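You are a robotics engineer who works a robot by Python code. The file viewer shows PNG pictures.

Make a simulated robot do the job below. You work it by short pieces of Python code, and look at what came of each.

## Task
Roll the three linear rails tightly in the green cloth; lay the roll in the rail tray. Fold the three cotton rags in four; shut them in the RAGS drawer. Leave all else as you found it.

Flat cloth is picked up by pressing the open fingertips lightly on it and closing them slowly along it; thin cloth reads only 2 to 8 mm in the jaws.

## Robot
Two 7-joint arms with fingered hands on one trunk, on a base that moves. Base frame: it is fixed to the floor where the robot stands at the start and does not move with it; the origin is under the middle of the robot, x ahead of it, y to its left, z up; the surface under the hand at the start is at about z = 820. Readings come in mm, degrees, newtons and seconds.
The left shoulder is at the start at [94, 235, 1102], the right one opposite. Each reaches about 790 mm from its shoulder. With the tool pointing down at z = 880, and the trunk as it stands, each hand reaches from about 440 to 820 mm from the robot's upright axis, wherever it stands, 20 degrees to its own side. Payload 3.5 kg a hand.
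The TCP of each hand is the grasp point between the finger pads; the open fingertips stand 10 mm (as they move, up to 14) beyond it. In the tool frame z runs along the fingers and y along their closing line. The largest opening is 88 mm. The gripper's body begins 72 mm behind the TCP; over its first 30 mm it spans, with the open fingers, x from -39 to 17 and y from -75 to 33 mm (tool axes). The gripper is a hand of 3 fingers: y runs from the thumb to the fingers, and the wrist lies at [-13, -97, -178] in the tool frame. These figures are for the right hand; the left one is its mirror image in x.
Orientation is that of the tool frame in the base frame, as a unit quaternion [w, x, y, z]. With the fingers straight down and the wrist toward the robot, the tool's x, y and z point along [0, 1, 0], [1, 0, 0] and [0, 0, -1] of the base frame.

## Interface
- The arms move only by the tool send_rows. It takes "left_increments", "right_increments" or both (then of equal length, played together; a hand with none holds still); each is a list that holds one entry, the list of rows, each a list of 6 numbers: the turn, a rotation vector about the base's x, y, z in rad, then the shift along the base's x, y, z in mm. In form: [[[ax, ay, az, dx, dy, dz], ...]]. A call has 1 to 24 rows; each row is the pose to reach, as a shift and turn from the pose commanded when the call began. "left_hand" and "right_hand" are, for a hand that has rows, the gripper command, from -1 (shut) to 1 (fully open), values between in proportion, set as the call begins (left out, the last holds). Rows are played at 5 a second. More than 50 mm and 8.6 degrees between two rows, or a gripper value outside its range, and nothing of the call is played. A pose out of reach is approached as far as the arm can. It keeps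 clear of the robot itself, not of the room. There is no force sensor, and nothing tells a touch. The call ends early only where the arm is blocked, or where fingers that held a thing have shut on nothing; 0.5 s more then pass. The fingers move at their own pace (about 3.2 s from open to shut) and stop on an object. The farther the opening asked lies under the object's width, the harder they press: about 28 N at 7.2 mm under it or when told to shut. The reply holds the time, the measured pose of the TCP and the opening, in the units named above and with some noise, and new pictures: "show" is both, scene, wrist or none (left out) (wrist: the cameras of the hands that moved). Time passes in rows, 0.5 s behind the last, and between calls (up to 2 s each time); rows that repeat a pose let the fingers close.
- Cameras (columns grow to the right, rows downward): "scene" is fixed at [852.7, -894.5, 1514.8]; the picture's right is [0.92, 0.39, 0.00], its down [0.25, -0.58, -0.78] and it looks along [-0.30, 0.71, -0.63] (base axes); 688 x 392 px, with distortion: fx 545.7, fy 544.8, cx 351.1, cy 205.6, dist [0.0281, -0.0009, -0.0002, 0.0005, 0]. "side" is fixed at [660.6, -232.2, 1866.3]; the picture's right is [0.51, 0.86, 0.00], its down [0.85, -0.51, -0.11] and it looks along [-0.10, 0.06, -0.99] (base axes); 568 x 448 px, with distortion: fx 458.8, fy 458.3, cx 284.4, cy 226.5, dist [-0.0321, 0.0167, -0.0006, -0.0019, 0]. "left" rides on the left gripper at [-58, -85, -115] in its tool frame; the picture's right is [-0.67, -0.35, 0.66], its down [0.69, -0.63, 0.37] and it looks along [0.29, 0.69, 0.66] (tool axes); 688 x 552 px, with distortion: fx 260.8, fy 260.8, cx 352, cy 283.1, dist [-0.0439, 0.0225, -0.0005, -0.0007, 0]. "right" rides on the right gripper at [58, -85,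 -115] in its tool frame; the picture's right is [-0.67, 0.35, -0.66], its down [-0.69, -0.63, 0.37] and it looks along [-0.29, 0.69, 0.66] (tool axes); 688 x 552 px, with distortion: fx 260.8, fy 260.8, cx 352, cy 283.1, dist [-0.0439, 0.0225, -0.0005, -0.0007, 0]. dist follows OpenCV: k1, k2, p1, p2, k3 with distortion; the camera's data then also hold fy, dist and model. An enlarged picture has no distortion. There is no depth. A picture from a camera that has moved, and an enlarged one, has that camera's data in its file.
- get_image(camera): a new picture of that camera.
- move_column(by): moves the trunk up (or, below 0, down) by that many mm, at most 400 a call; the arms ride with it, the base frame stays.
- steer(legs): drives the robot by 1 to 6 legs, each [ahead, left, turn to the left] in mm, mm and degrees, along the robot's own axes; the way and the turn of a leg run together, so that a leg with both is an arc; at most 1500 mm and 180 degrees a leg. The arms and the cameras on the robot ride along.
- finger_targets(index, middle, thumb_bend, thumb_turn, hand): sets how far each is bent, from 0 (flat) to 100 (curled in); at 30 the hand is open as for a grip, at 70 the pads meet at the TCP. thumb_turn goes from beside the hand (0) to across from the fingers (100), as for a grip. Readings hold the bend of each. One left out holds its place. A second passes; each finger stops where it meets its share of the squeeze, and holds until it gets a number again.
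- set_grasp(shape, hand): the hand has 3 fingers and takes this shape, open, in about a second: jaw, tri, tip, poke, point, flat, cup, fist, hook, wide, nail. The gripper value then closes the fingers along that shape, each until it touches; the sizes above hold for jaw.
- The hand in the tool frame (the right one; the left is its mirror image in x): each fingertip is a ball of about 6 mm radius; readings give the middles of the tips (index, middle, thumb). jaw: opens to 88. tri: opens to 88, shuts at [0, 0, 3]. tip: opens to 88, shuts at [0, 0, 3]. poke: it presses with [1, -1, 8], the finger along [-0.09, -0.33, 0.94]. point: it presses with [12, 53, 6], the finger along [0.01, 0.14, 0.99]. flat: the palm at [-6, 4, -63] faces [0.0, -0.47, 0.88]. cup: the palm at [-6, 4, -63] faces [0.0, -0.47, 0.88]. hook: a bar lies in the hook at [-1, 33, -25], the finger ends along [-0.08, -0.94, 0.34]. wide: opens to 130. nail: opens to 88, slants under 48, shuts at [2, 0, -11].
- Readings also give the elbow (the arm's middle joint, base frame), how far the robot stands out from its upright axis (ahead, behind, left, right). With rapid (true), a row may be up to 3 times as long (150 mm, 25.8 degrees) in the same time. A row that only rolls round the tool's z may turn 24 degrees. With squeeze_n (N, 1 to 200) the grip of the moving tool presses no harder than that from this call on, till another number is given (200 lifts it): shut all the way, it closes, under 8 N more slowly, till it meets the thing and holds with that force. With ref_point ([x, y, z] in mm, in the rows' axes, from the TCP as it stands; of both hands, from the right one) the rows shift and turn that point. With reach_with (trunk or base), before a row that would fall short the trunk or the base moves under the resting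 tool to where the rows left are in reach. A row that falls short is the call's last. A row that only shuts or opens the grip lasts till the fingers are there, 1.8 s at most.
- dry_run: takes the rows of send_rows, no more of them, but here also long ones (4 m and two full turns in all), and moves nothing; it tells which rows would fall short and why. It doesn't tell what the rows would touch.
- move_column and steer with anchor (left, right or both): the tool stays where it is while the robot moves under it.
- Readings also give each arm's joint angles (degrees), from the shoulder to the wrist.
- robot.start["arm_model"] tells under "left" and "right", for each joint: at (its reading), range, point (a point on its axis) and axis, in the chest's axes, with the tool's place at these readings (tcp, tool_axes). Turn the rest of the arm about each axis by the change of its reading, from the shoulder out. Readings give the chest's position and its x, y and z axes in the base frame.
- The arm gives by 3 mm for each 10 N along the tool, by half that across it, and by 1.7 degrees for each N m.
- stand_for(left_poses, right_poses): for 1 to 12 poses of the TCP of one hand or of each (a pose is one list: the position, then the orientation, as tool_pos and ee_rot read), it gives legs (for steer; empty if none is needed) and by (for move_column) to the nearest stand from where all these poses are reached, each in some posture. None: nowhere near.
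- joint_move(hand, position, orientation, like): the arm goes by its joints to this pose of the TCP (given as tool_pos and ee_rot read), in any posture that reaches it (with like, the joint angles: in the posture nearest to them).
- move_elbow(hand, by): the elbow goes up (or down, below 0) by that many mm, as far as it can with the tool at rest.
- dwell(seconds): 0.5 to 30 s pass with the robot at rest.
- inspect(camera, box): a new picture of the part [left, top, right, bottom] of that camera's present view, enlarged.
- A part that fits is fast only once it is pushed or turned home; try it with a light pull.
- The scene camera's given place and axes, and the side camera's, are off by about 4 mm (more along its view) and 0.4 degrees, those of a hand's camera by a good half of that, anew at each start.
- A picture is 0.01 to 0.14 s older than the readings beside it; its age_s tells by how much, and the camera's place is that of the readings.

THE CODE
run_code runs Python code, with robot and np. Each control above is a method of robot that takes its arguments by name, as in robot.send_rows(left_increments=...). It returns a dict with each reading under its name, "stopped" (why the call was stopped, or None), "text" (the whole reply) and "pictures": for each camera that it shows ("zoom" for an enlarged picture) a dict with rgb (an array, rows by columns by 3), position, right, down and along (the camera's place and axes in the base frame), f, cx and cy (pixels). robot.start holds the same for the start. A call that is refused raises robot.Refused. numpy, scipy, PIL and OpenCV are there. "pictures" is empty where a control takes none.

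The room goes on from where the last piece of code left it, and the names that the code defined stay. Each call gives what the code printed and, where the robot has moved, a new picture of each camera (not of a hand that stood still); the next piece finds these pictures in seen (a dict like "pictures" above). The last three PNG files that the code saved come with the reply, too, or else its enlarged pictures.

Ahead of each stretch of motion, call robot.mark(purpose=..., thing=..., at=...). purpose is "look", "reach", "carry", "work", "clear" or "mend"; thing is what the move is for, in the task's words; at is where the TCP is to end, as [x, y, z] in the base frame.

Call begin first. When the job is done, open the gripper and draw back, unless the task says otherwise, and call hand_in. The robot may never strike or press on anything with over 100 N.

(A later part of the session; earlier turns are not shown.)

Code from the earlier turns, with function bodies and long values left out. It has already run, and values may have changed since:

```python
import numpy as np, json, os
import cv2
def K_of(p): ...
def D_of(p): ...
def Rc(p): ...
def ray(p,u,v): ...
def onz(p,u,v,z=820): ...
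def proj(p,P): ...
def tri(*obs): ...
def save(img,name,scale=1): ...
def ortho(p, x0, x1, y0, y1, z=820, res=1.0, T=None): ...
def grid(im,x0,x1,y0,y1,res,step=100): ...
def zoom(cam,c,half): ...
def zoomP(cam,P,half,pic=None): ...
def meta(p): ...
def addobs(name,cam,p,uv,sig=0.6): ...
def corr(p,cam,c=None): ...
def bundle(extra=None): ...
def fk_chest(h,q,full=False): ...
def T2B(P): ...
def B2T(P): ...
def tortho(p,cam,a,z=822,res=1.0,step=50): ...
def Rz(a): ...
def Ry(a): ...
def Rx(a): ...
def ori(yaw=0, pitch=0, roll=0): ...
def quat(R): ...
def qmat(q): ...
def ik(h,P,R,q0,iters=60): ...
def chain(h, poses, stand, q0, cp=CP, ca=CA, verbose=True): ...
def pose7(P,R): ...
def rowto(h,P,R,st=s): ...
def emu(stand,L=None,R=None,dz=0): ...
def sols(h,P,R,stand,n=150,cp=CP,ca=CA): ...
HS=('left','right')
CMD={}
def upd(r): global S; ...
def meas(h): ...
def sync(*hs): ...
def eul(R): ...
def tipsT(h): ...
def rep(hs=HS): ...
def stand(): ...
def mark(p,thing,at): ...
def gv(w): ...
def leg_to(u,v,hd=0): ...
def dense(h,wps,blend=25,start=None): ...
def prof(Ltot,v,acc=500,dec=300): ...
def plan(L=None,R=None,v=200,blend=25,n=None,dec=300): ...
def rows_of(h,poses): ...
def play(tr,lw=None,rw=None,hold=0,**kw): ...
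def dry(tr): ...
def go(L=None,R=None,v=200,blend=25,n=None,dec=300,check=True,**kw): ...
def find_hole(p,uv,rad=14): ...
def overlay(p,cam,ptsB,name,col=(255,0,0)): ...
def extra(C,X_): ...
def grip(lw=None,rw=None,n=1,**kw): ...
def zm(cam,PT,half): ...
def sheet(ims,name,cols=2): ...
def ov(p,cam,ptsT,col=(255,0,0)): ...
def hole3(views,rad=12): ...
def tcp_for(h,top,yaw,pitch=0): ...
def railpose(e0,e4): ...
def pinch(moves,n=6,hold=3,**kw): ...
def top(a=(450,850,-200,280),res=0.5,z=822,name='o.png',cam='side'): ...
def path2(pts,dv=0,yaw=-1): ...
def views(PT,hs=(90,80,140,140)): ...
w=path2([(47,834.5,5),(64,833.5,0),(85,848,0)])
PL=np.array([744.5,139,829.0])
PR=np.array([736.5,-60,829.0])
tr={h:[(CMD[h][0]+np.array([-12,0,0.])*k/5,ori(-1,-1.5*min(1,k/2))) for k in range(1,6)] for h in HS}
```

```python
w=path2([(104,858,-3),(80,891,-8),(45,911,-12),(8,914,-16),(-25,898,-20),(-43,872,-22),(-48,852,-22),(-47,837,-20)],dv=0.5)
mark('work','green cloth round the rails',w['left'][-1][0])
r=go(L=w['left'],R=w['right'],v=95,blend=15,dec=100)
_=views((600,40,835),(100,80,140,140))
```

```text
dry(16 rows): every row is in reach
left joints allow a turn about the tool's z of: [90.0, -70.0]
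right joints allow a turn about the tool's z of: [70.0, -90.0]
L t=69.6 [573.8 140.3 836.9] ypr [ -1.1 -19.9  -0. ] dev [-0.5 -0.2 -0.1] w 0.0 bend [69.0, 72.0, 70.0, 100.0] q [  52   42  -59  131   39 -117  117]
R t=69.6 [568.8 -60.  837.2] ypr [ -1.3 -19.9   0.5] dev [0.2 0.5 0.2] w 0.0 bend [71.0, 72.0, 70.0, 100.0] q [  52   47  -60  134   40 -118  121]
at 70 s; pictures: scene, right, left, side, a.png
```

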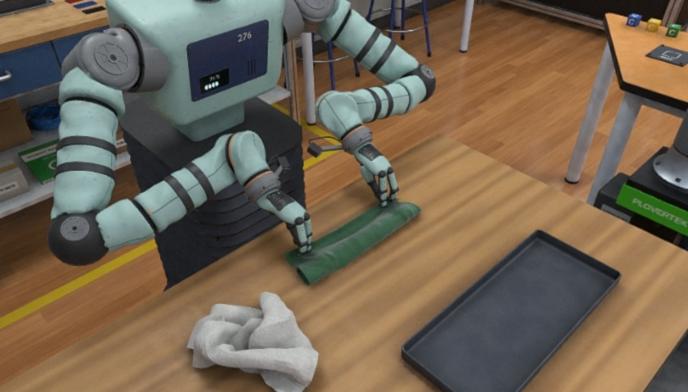

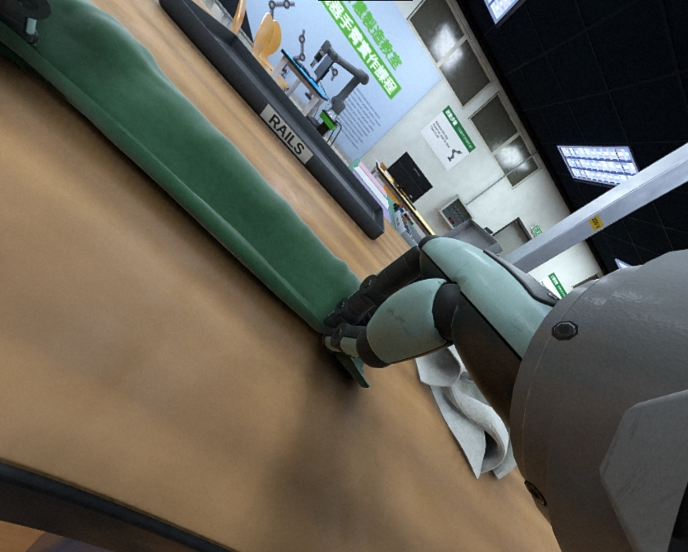

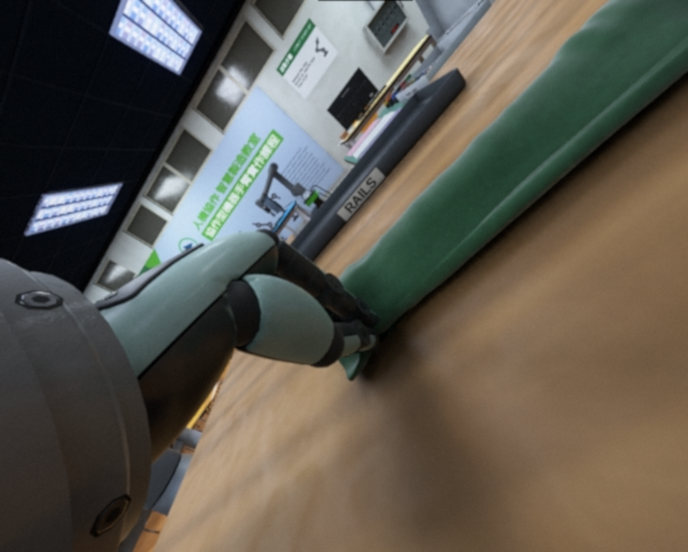

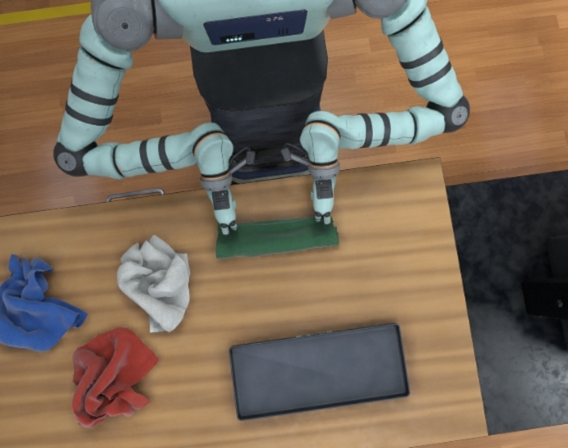

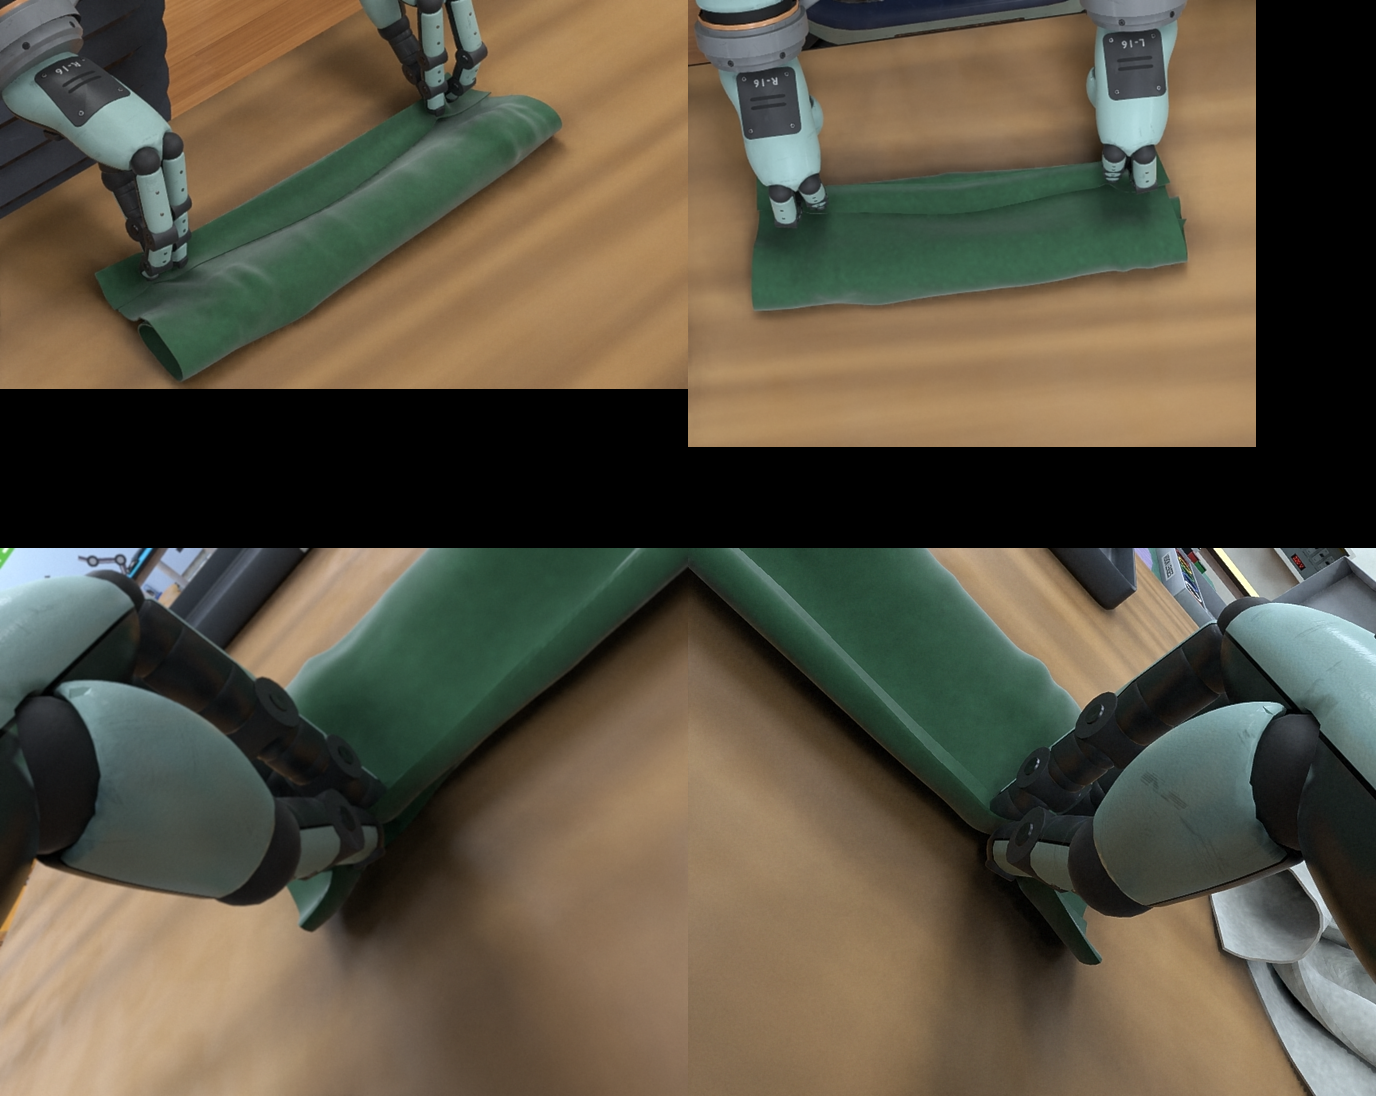

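```python
im=top((520,700,-140,220),res=0.3,z=832,name='o.png')
a=zm('scene',(615,-90,832),40);b=zm('scene',(615,160,832),40)
sheet([ov(a,'scene',[(632.5,-61,821.5),(632.5,-61,831.5),(599,-61,821.5),(599,-61,831.5),(604,-61,841.5),(619,-61,841.5)]),b],'a.png')
```

```text
at 73 s; pictures: o.png, a.png
```

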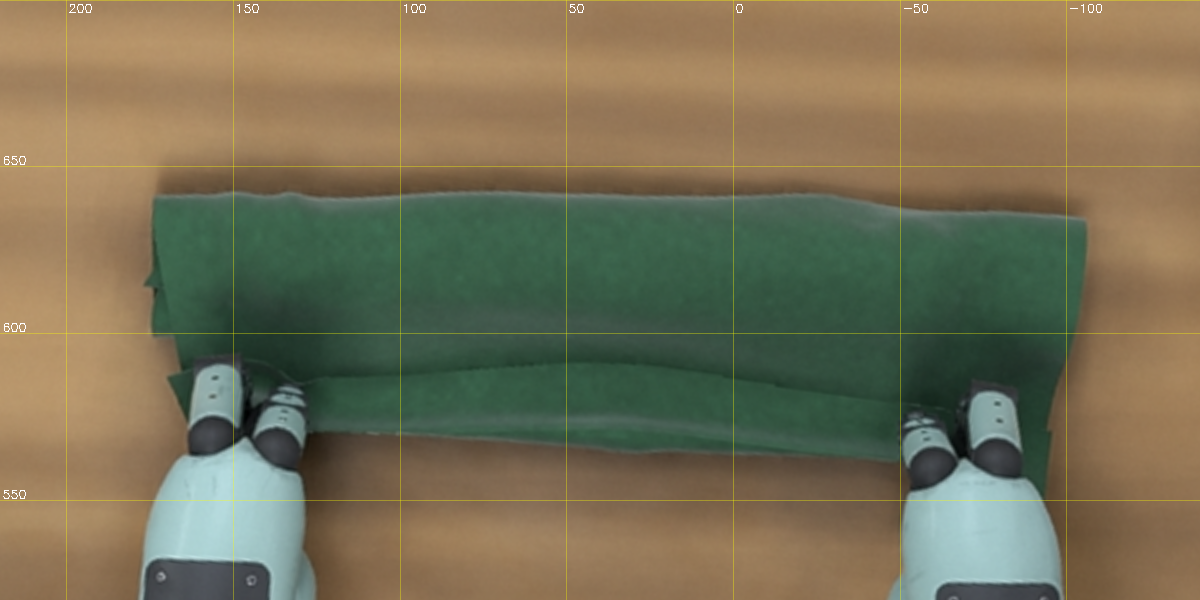

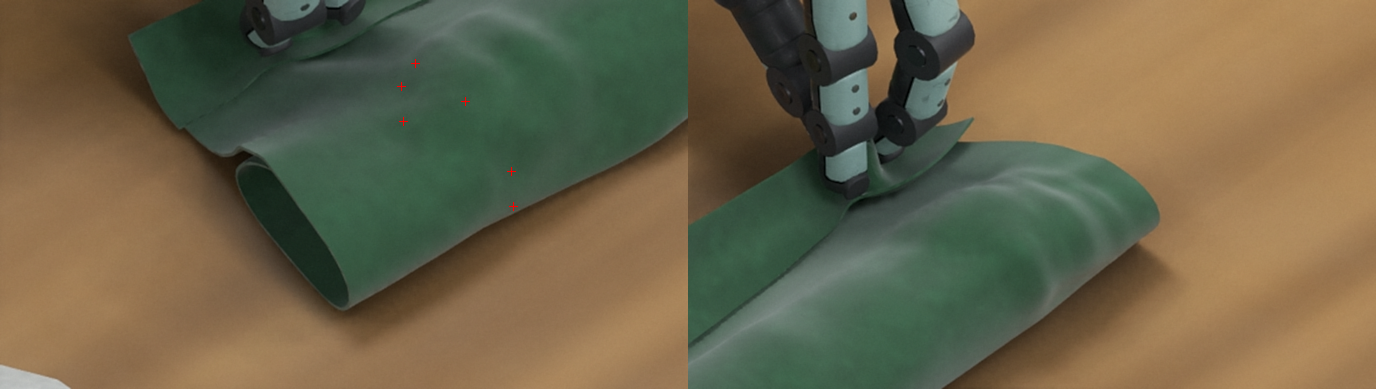

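```python
w=path2([(-50,834,-8),(-51,831.3,0)],dv=1)
mark('work','green cloth round the rails',(525,141,830))
r=go(L=w['left'],R=w['right'],v=140,blend=4)
us=[-53,-57,-61,-65,-70,-76,-83,-90,-95,-98];ps=[1,2,3,4,4,4,4,4,4,4];zs=[830.6,830.2,830,830,830,830,830,830,830,830]
w=path2(list(zip(us,zs,ps)),dv=1.5);tr={h:[(np.array(p),R) for p,R in w[h]] for h in HS}
if dry(tr): r=play(tr,lw=20,rw=20)
for h in HS: print(tipsT(h))
_=views((585,40,835),(100,80,140,140))
```

```text
dry(6 rows): every row is in reach
left joints allow a turn about the tool's z of: [320.0, -30.0]
right joints allow a turn about the tool's z of: [30.0, -320.0]
L t=74.5 [570.2 139.8 832.5] ypr [-1.3 -0.3 -0.2] dev [-0.1 -1.2  1.2] w 0.0 bend [68.0, 72.0, 70.0, 100.0] q [  56   40  -51  125   68 -122  115]
R t=74.5 [564.9 -59.7 831.5] ypr [-1.4 -0.1  0.2] dev [0.3 1.3 0.2] w 0.0 bend [71.0, 72.0, 70.0, 100.0] q [  56   46  -52  128   70 -120  118]
dry(10 rows): every row is in reach
left joints allow a turn about the tool's z of: [190.0, -20.0]
right joints allow a turn about the tool's z of: [20.0, -330.0]
L t=77.1 [524.4 141.8 831.9] ypr [-0.8  3.7 -0. ] dev [1.1 0.3 1.9] w 21.7 bend [61.0, 61.0, 59.0, 100.0] q [  56   41  -53  132   78 -131  126]
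R t=77.1 [518.5 -62.4 831.5] ypr [-1.4  3.7  0.2] dev [ 0.9 -0.9  1.5] w 20.3 bend [63.0, 62.0, 61.0, 100.0] q [  56   48  -54  135   78 -128  128]
[[539.194 136.727 827.93 ]
 [540.016 149.616 828.481]
 [507.443 141.783 830.196]]
[[532.246 -57.655 827.53 ]
 [532.162 -71.755 826.863]
 [501.4   -62.311 829.693]]
at 77 s; pictures: scene, right, left, side, a.png
```

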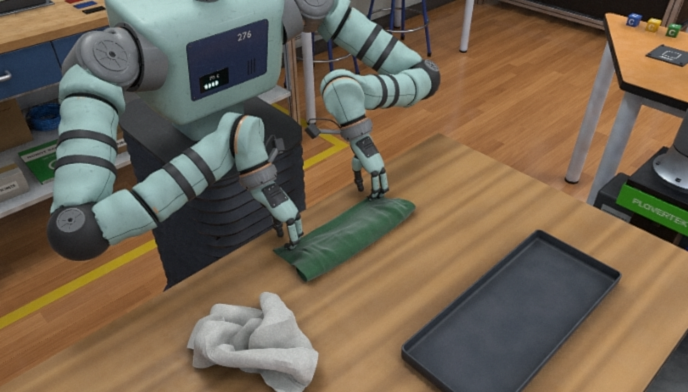

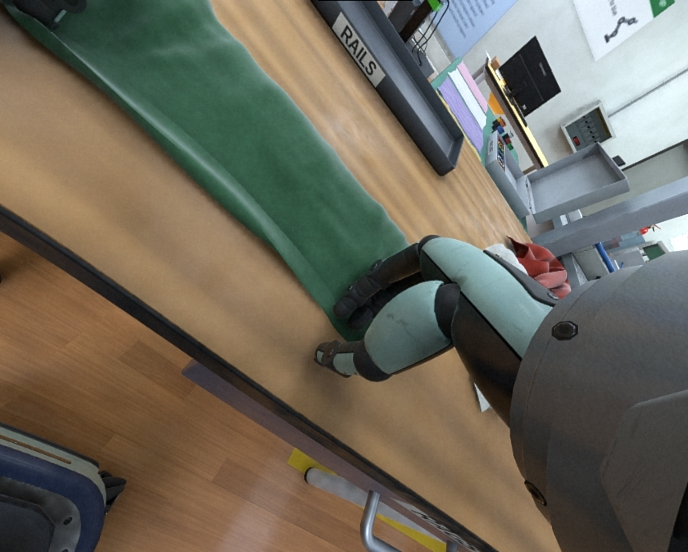

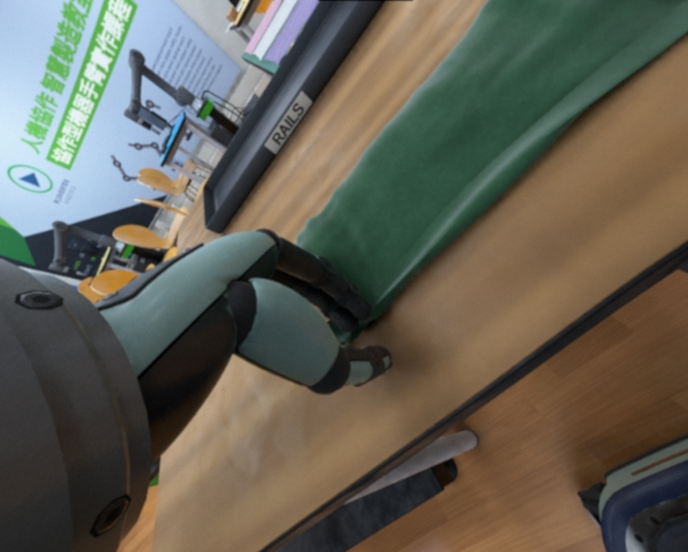

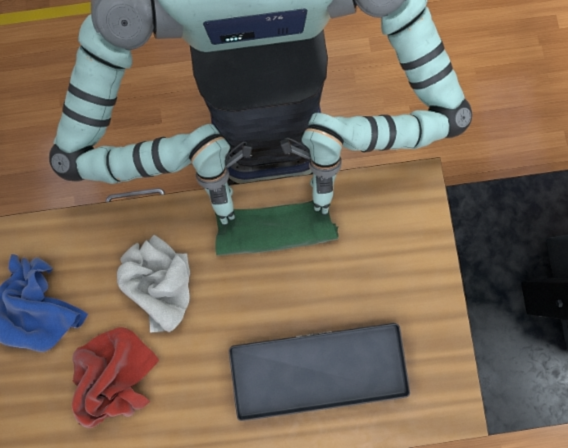

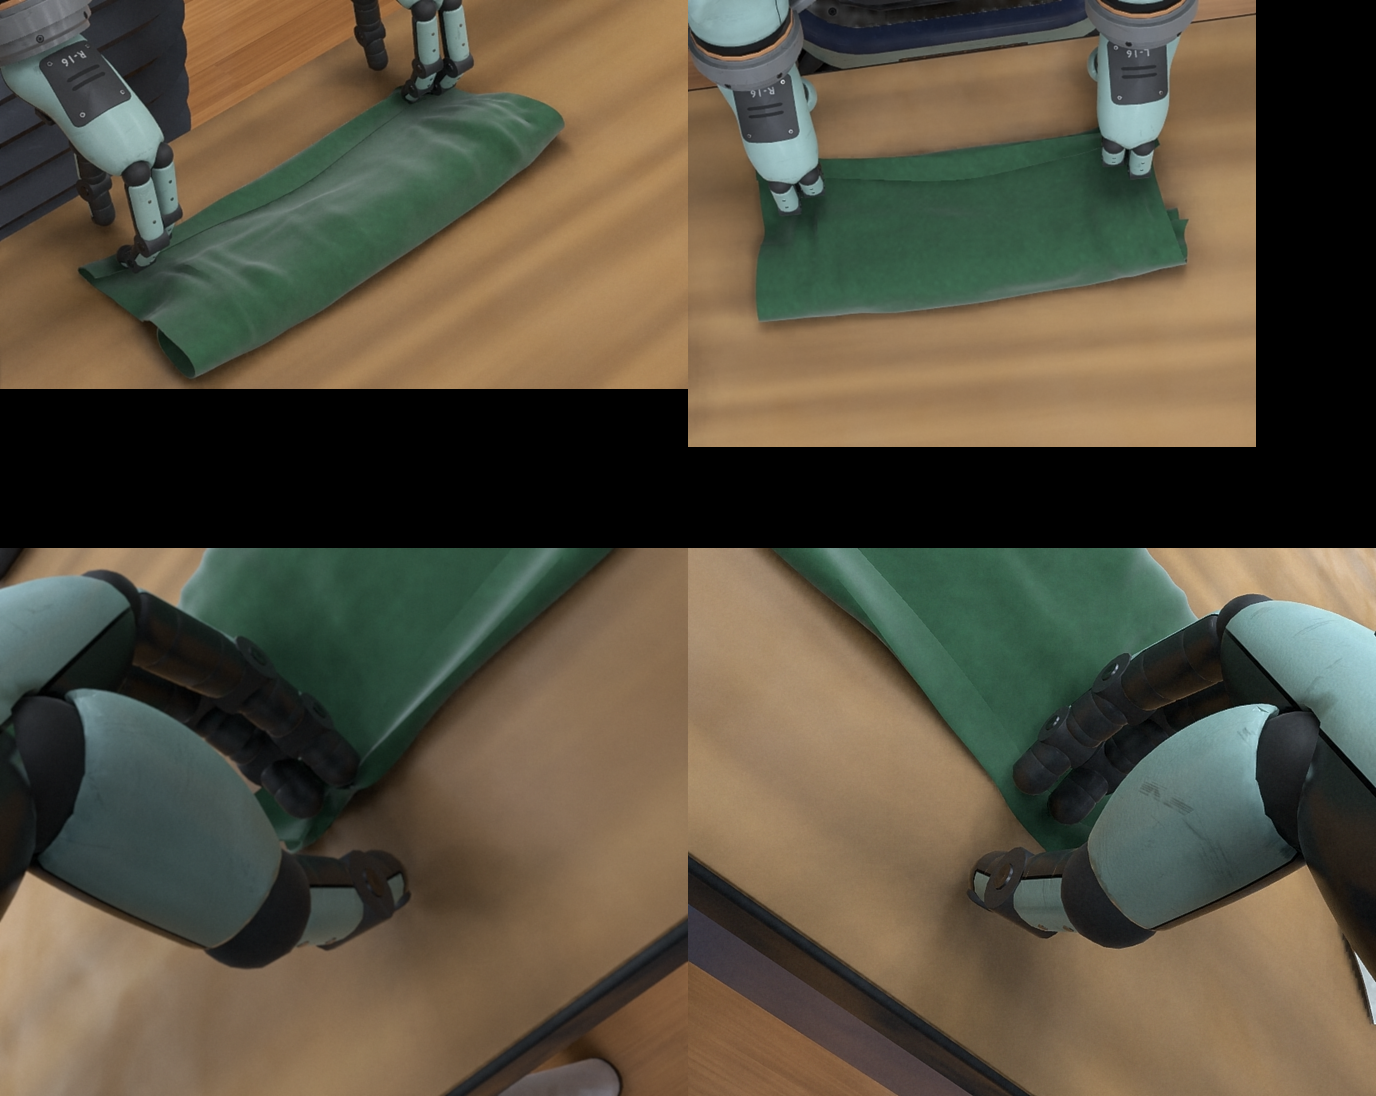

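```python
im=top((500,680,-140,220),res=0.3,z=830,name='o.png')
a=zm('scene',(600,-80,832),40);b=zm('scene',(600,150,832),40);c=zm('scene',(600,40,832),40)
sheet([ov(a,'scene',[(632.5,-61,821.5),(632.5,-61,831.5),(599,-61,821.5),(599,-61,831.5),(604,-61,841.5),(619,-61,841.5)]),b,c],'a.png')
```

```text
at 77 s; pictures: o.png, a.png
```

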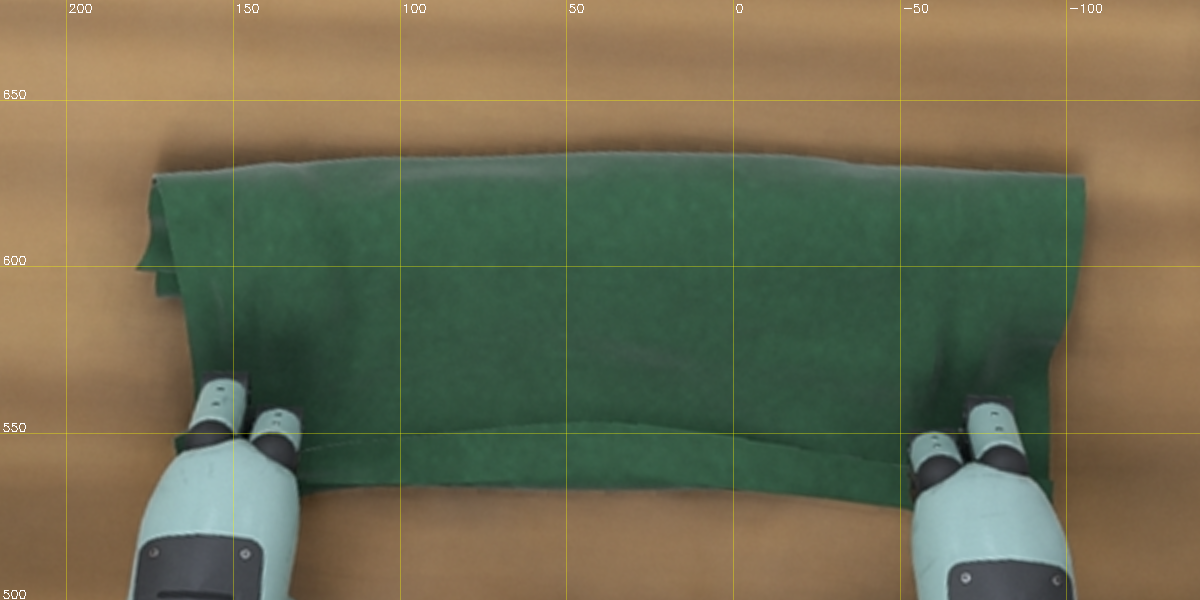

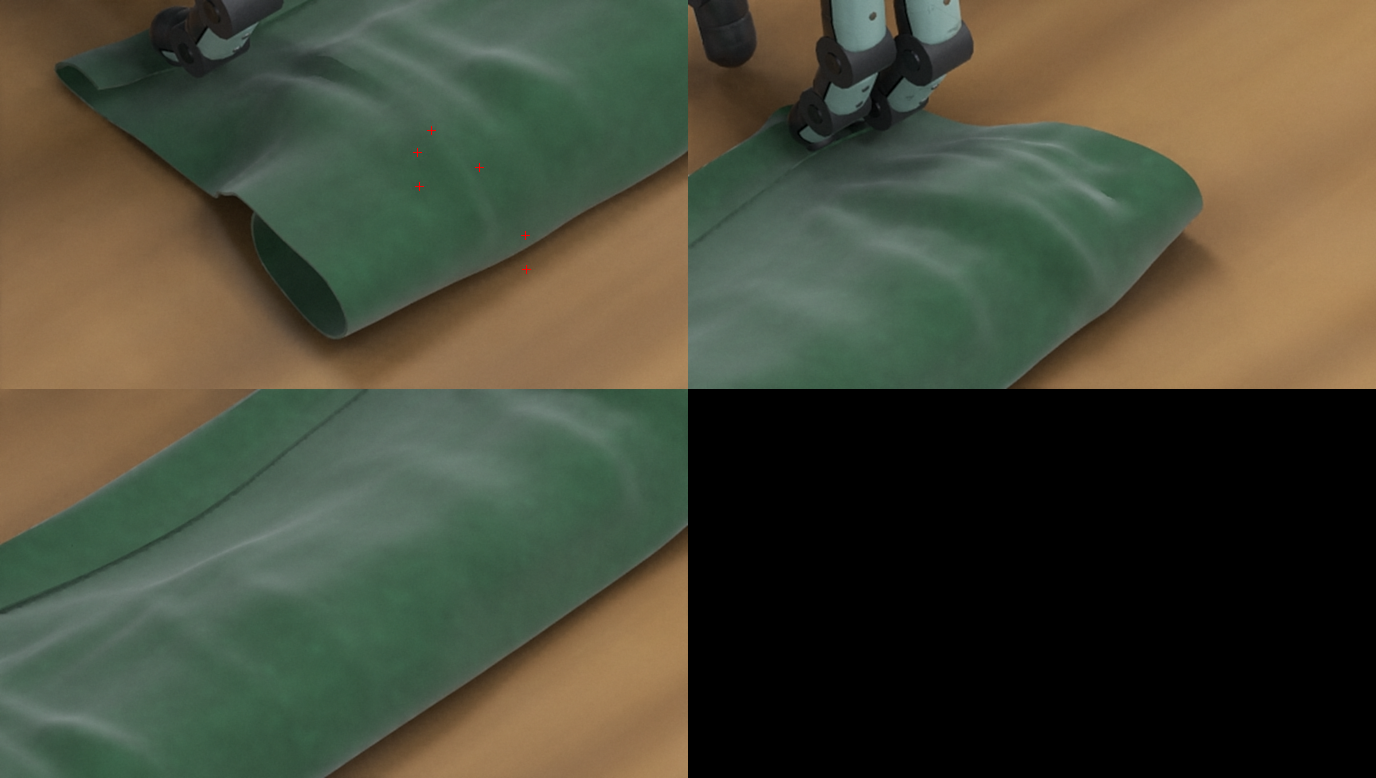

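```python
def zoom_region(cam,a,z=835):
    p=robot.get_image(camera=cam)['pictures'][cam]
    uv=proj(corr(p,cam),T2B([[x,y,zz] for x in a[:2] for y in a[2:] for zz in(z-15,z+25)]));H,W=p['rgb'].shape[:2]
    b=[int(np.clip(uv[:,0].min()-2,0,W-20)),int(np.clip(uv[:,1].min()-2,0,H-20)),int(np.clip(uv[:,0].max()+2,20,W)),int(np.clip(uv[:,1].max()+2,20,H))]
    return robot.inspect(camera=cam,box=b)['pictures']['zoom']
def sweep(views,a,zs,res=0.5,win=(5,12),bp=(1.2,5)):
    best=None;vol=[]
    for z in zs:
        ims=[]
        for p,cam in views:
            g=np.log(ortho(corr(p,cam),*a,z=z,res=res,T=T2B).astype(np.float32).mean(2)+5)
            g=cv2.GaussianBlur(g,(0,0),bp[0])-cv2.GaussianBlur(g,(0,0),bp[1])
            g=g/np.sqrt(cv2.GaussianBlur(g*g,(0,0),4)+1e-7);ims.append(g)
        f=lambda x:cv2.GaussianBlur(x,(0,0),sigmaX=win[1],sigmaY=win[0])
        c=0;k=0
        for i in range(len(ims)):
            for j in range(i): c=c+f(ims[i]*ims[j])/np.sqrt(f(ims[i]**2)*f(ims[j]**2)+1e-9);k+=1
        vol.append(c/k)
    vol=np.array(vol);return np.array(zs)[vol.argmax(0)],vol.max(0),vol
a_=(525,650,-20,100)
v1=zoom_region('side',a_);v2=zoom_region('scene',a_)
zs=np.arange(816,856,0.5)
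Hm,Cm,vol=sweep([(v1,'side'),(v2,'scene')],a_,zs,win=(3,25))
prof_=vol[:,:,40:200].mean(2)[::-1,::-1]
im=cv2.applyColorMap(np.clip(prof_*400,0,255).astype(np.uint8),cv2.COLORMAP_JET)[:,:,::-1]
im=cv2.resize(im,None,fx=4,fy=4,interpolation=cv2.INTER_NEAREST).copy()
for u in range(530,650,10): cv2.putText(im,str(u),(int((u-525)*8)-12,12),0,0.4,(255,255,255),1);cv2.line(im,(int((u-525)*8),14),(int((u-525)*8),22),(255,255,255),1)
for z in range(820,856,10): cv2.putText(im,str(z),(0,int((855.5-z)*8)+4),0,0.4,(255,255,255),1)
save(im,'a.png');sheet([v1,v2],'b.png')
```

```text
at 77 s; pictures: a.png, b.png
```

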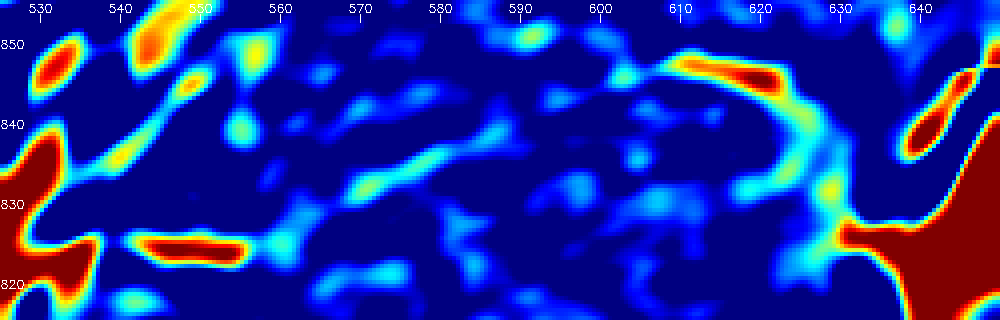

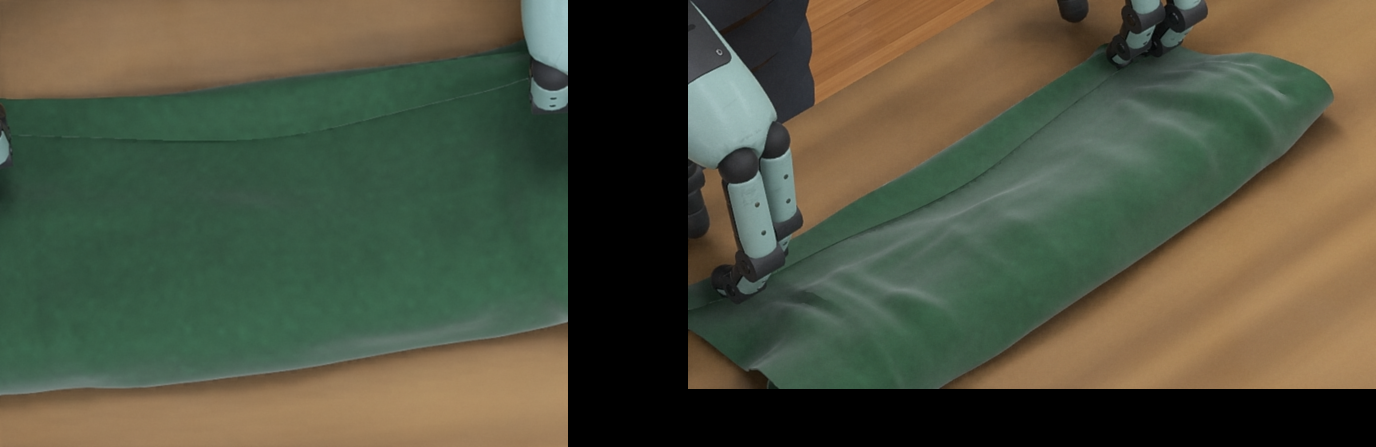

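```python
mark('reach','the roll',(611.5,120,831.5))
L=[(CMD['left'][0]+[0,0,30],ori(-1,3)),((590,126,872),ori(0)),((611.5,120,862),ori(0)),((611.5,120,832),ori(0))]
R_=[(CMD['right'][0]+[0,0,30],ori(-1,3)),((588,-48,872),ori(0)),((610.5,-42,862),ori(0)),((610.5,-42,832),ori(0))]
r=go(L=L,R=R_,v=120,blend=14,dec=100,lw=50,rw=50)
for h in HS: print(tipsT(h))
_=views((600,40,835),(90,70,140,140))
```

```text
dry(10 rows): every row is in reach
left joints allow a turn about the tool's z of: [180.0, -30.0]
right joints allow a turn about the tool's z of: [30.0, -180.0]
L t=79.4 [611.3 121.2 831.4] ypr [-0.1 -0.1  0.1] dev [-0.2  1.2 -0.6] w 49.3 bend [47.0, 47.0, 50.0, 100.0] q [  61   36  -51  114   66 -118  110]
R t=79.4 [610.6 -43.1 831.6] ypr [-0.2  0.2  0.1] dev [ 0.1 -1.1 -0.4] w 50.8 bend [47.0, 47.0, 47.0, 100.0] q [  60   42  -51  117   67 -114  109]
[[642.316 115.969 827.626]
 [642.331 131.467 828.951]
 [579.62  121.629 829.266]]
[[642.    -38.258 827.806]
 [642.362 -52.86  828.272]
 [578.588 -42.889 828.307]]
at 79 s; pictures: scene, right, left, side, a.png
```

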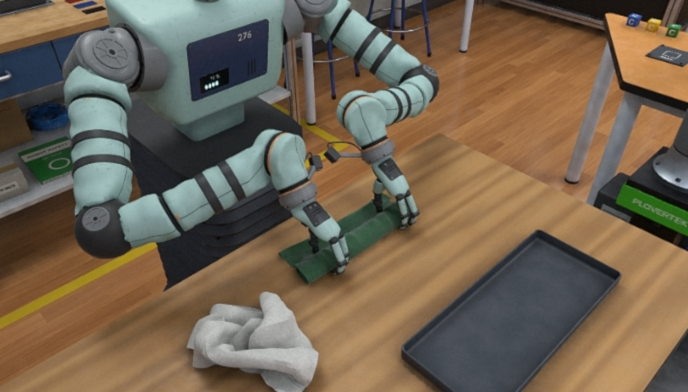

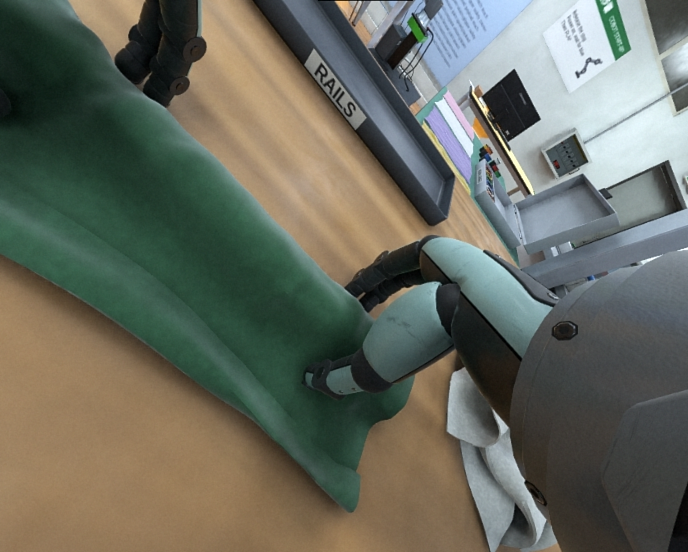

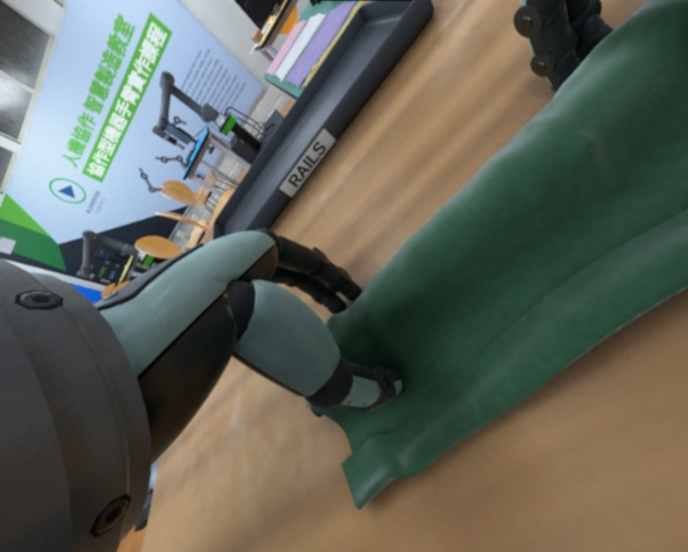

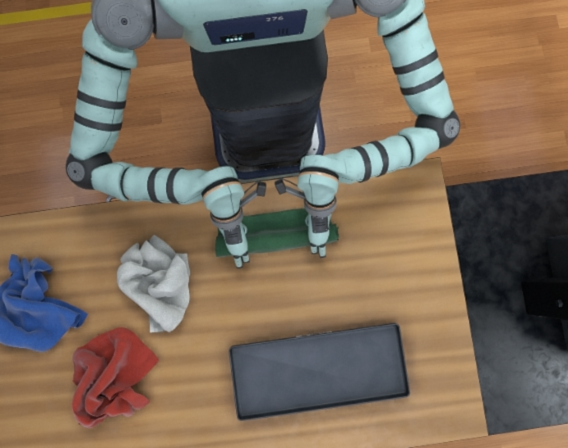

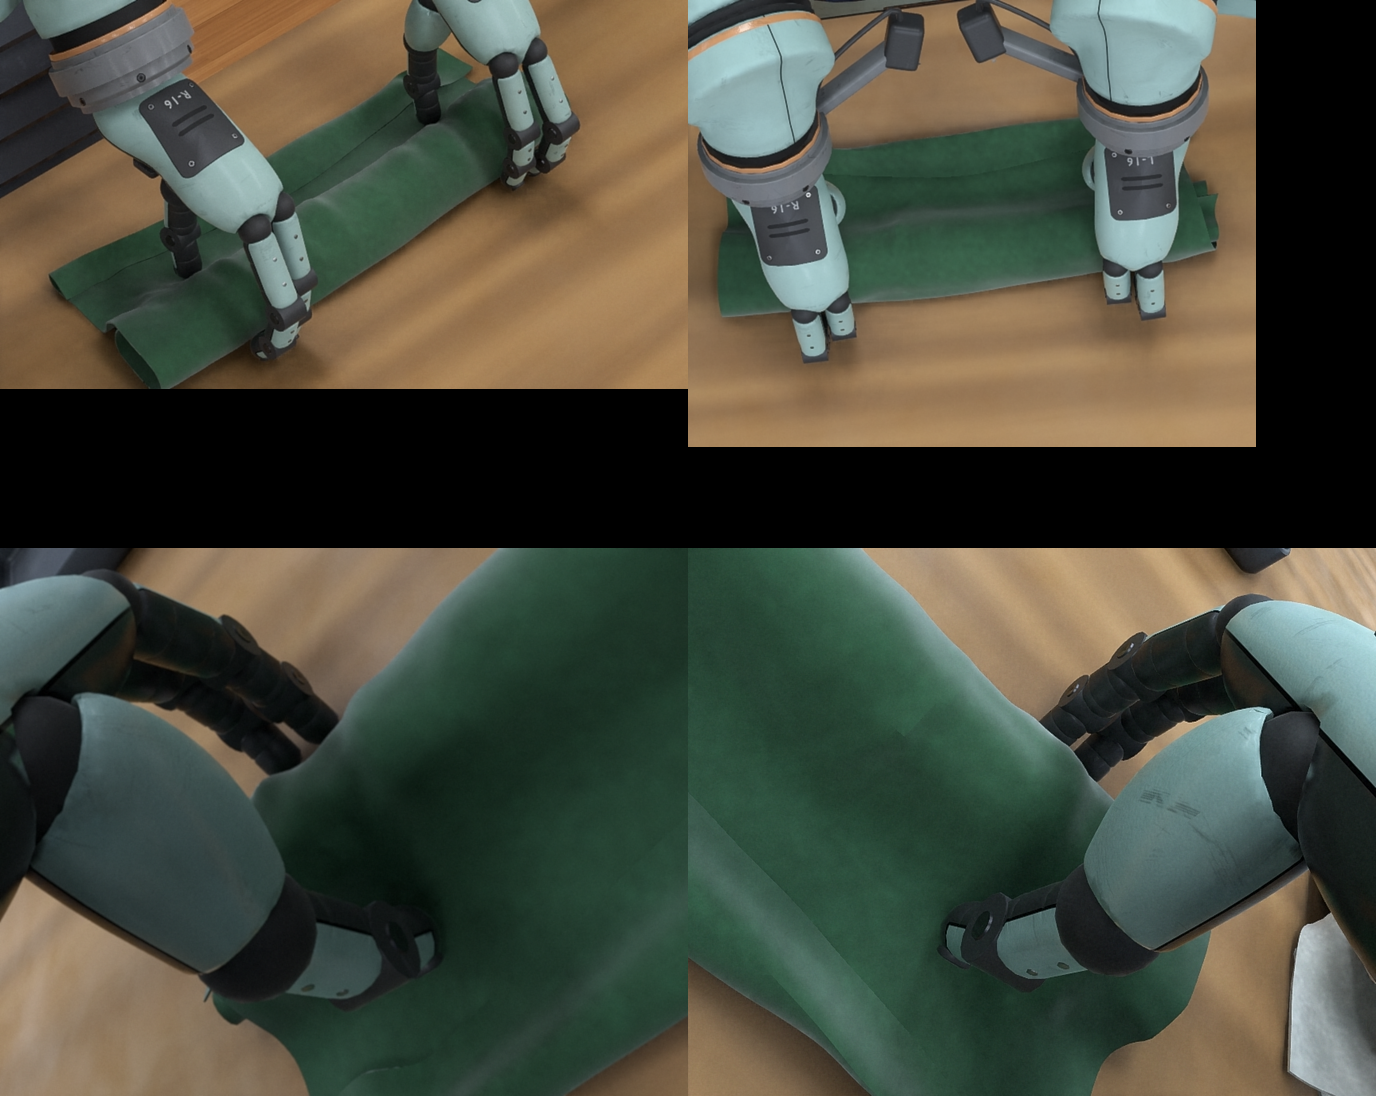

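```python
rep()
mark('reach','the roll',(611.5,120,831.6))
r=grip(lw=0,rw=0,squeeze_n=18)
for h in HS: print(tipsT(h))
_=views((600,40,835),(90,70,140,140))
```

```text
L t=79.4 [611.3 121.2 831.4] ypr [-0.1 -0.1  0.1] dev [-0.2  1.2 -0.6] w 49.3 bend [47.0, 47.0, 50.0, 100.0] q [  61   36  -51  114   66 -118  110]
R t=79.4 [610.6 -43.1 831.6] ypr [-0.2  0.2  0.1] dev [ 0.1 -1.1 -0.4] w 50.8 bend [47.0, 47.0, 47.0, 100.0] q [  60   42  -51  117   67 -114  109]
left joints allow a turn about the tool's z of: [180.0, -30.0]
right joints allow a turn about the tool's z of: [30.0, -180.0]
L t=81.5 [611.  120.6 832.7] ypr [-0.2 -0.1  0.1] dev [-0.5  0.6  0.7] w 23.1 bend [59.0, 60.0, 56.0, 100.0] q [  61   36  -51  114   66 -118  110]
R t=81.5 [610.5 -42.4 832.2] ypr [-0.2  0.4  0.1] dev [ 0.  -0.4  0.2] w 23.4 bend [60.0, 60.0, 55.0, 100.0] q [  60   42  -51  117   67 -114  108]
[[627.703 115.292 828.81 ]
 [627.542 130.391 829.835]
 [586.918 120.901 829.074]]
[[626.895 -37.696 827.608]
 [627.557 -52.798 827.979]
 [586.394 -42.291 829.547]]
at 82 s; pictures: scene, right, left, side, a.png
```

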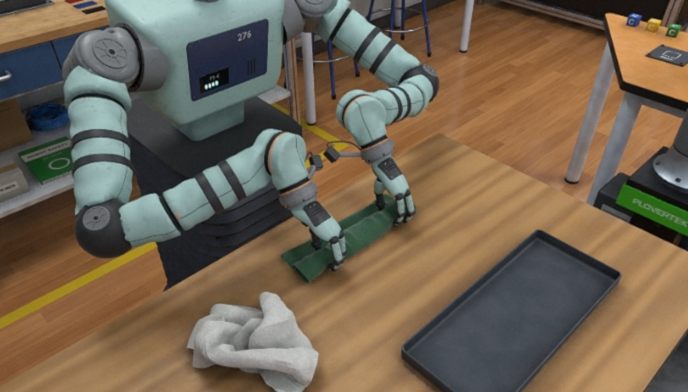

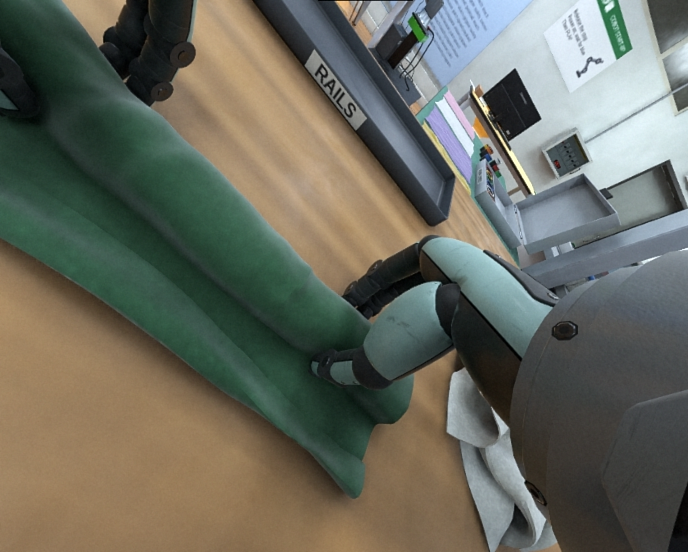

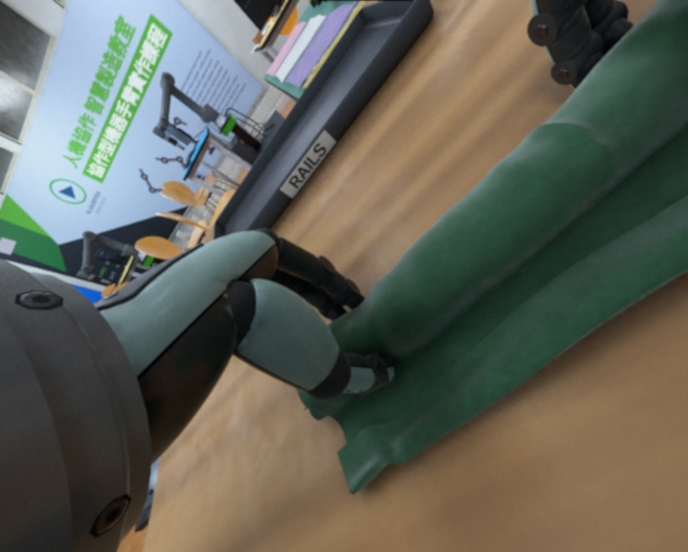

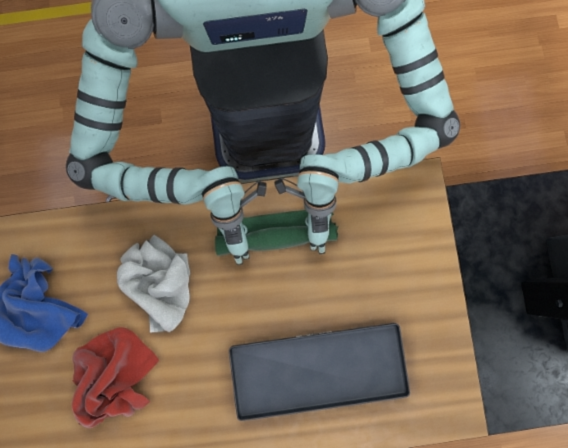

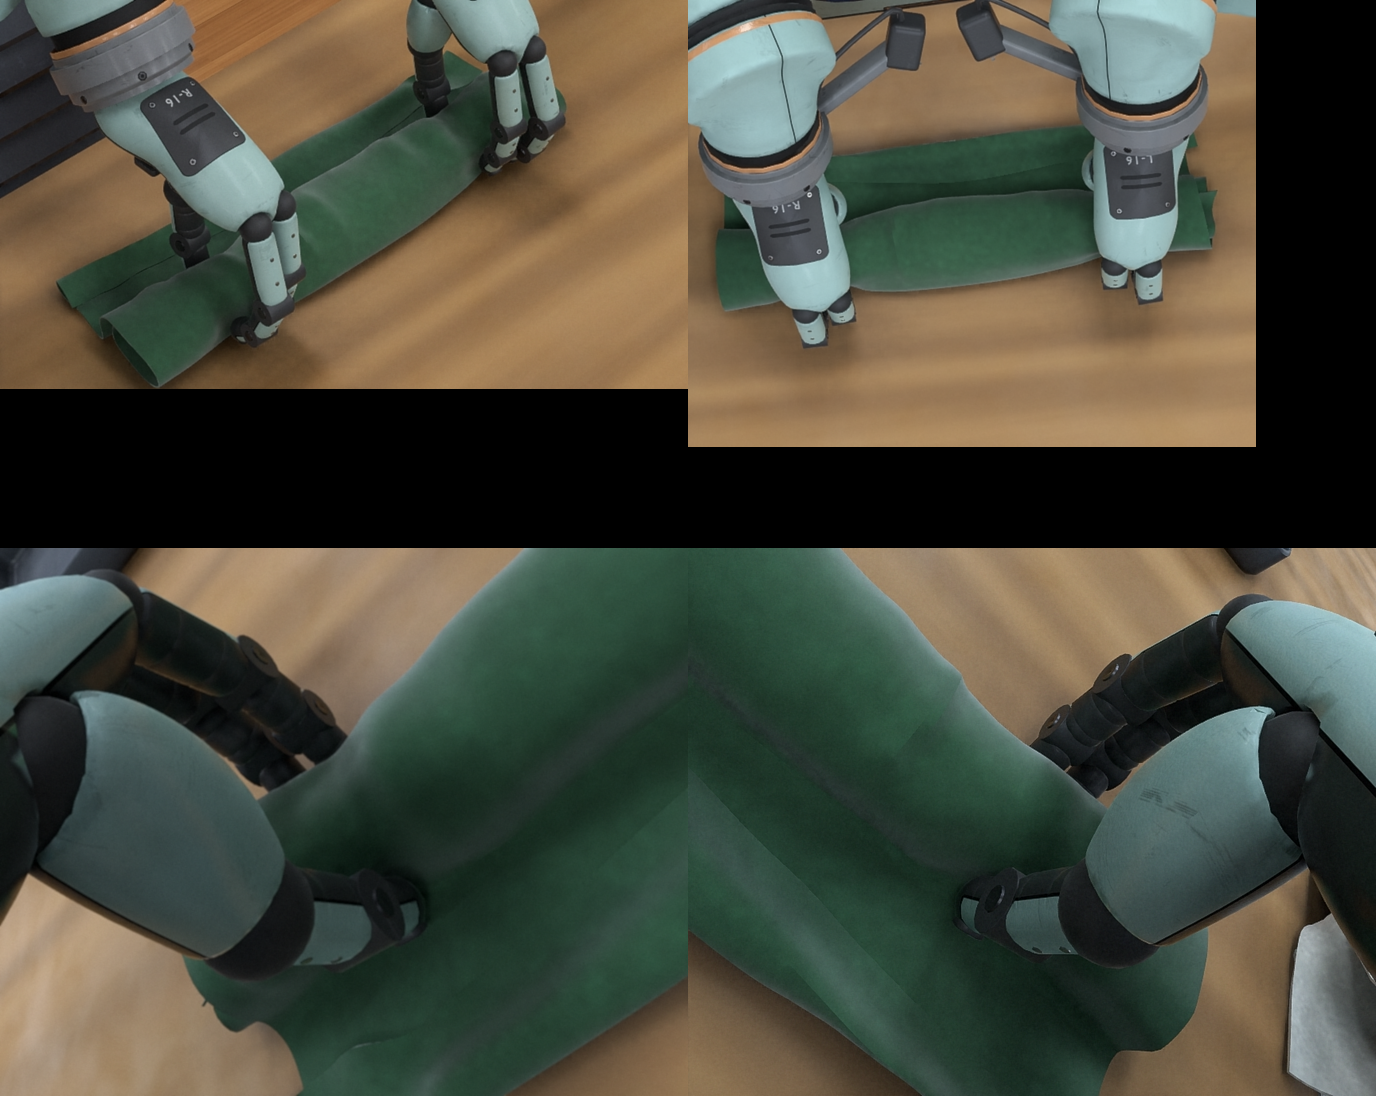

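```python
mark('carry','the roll',(625,120,895))
def both(ds,**kw):
    w={h:[(CMD[h][0]+np.array(d[:3],float),(Ry(d[3]) if len(d)>3 else np.eye(3))@CMD[h][1]) for d in ds] for h in HS}
    return go(L=w['left'],R=w['right'],**kw)
r=both([(0,0,20),(14,0,62)],v=45)
for h in HS: print(tipsT(h))
_=views((620,40,880),(90,70,140,140))
```

```text
dry(8 rows): every row is in reach
left joints allow a turn about the tool's z of: [160.0, -40.0]
right joints allow a turn about the tool's z of: [40.0, -150.0]
L t=84.0 [625.5 120.3 893.4] ypr [-0.1 -0.1  0.1] dev [-0.   0.3 -0.6] w 19.9 bend [60.0, 60.0, 56.0, 100.0] q [  68   37  -47  114   79 -125  113]
R t=84.0 [625.5 -43.5 893.7] ypr [-0.2  0.4  0.1] dev [ 1.  -1.5 -0.3] w 19.6 bend [62.0, 60.0, 56.0, 100.0] q [  67   43  -47  116   80 -121  111]
[[642.467 114.332 889.609]
 [642.682 129.931 890.235]
 [601.373 120.573 889.774]]
[[639.338 -37.622 890.725]
 [642.994 -52.131 889.879]
 [603.719 -43.726 890.433]]
at 84 s; pictures: scene, right, left, side, a.png
```

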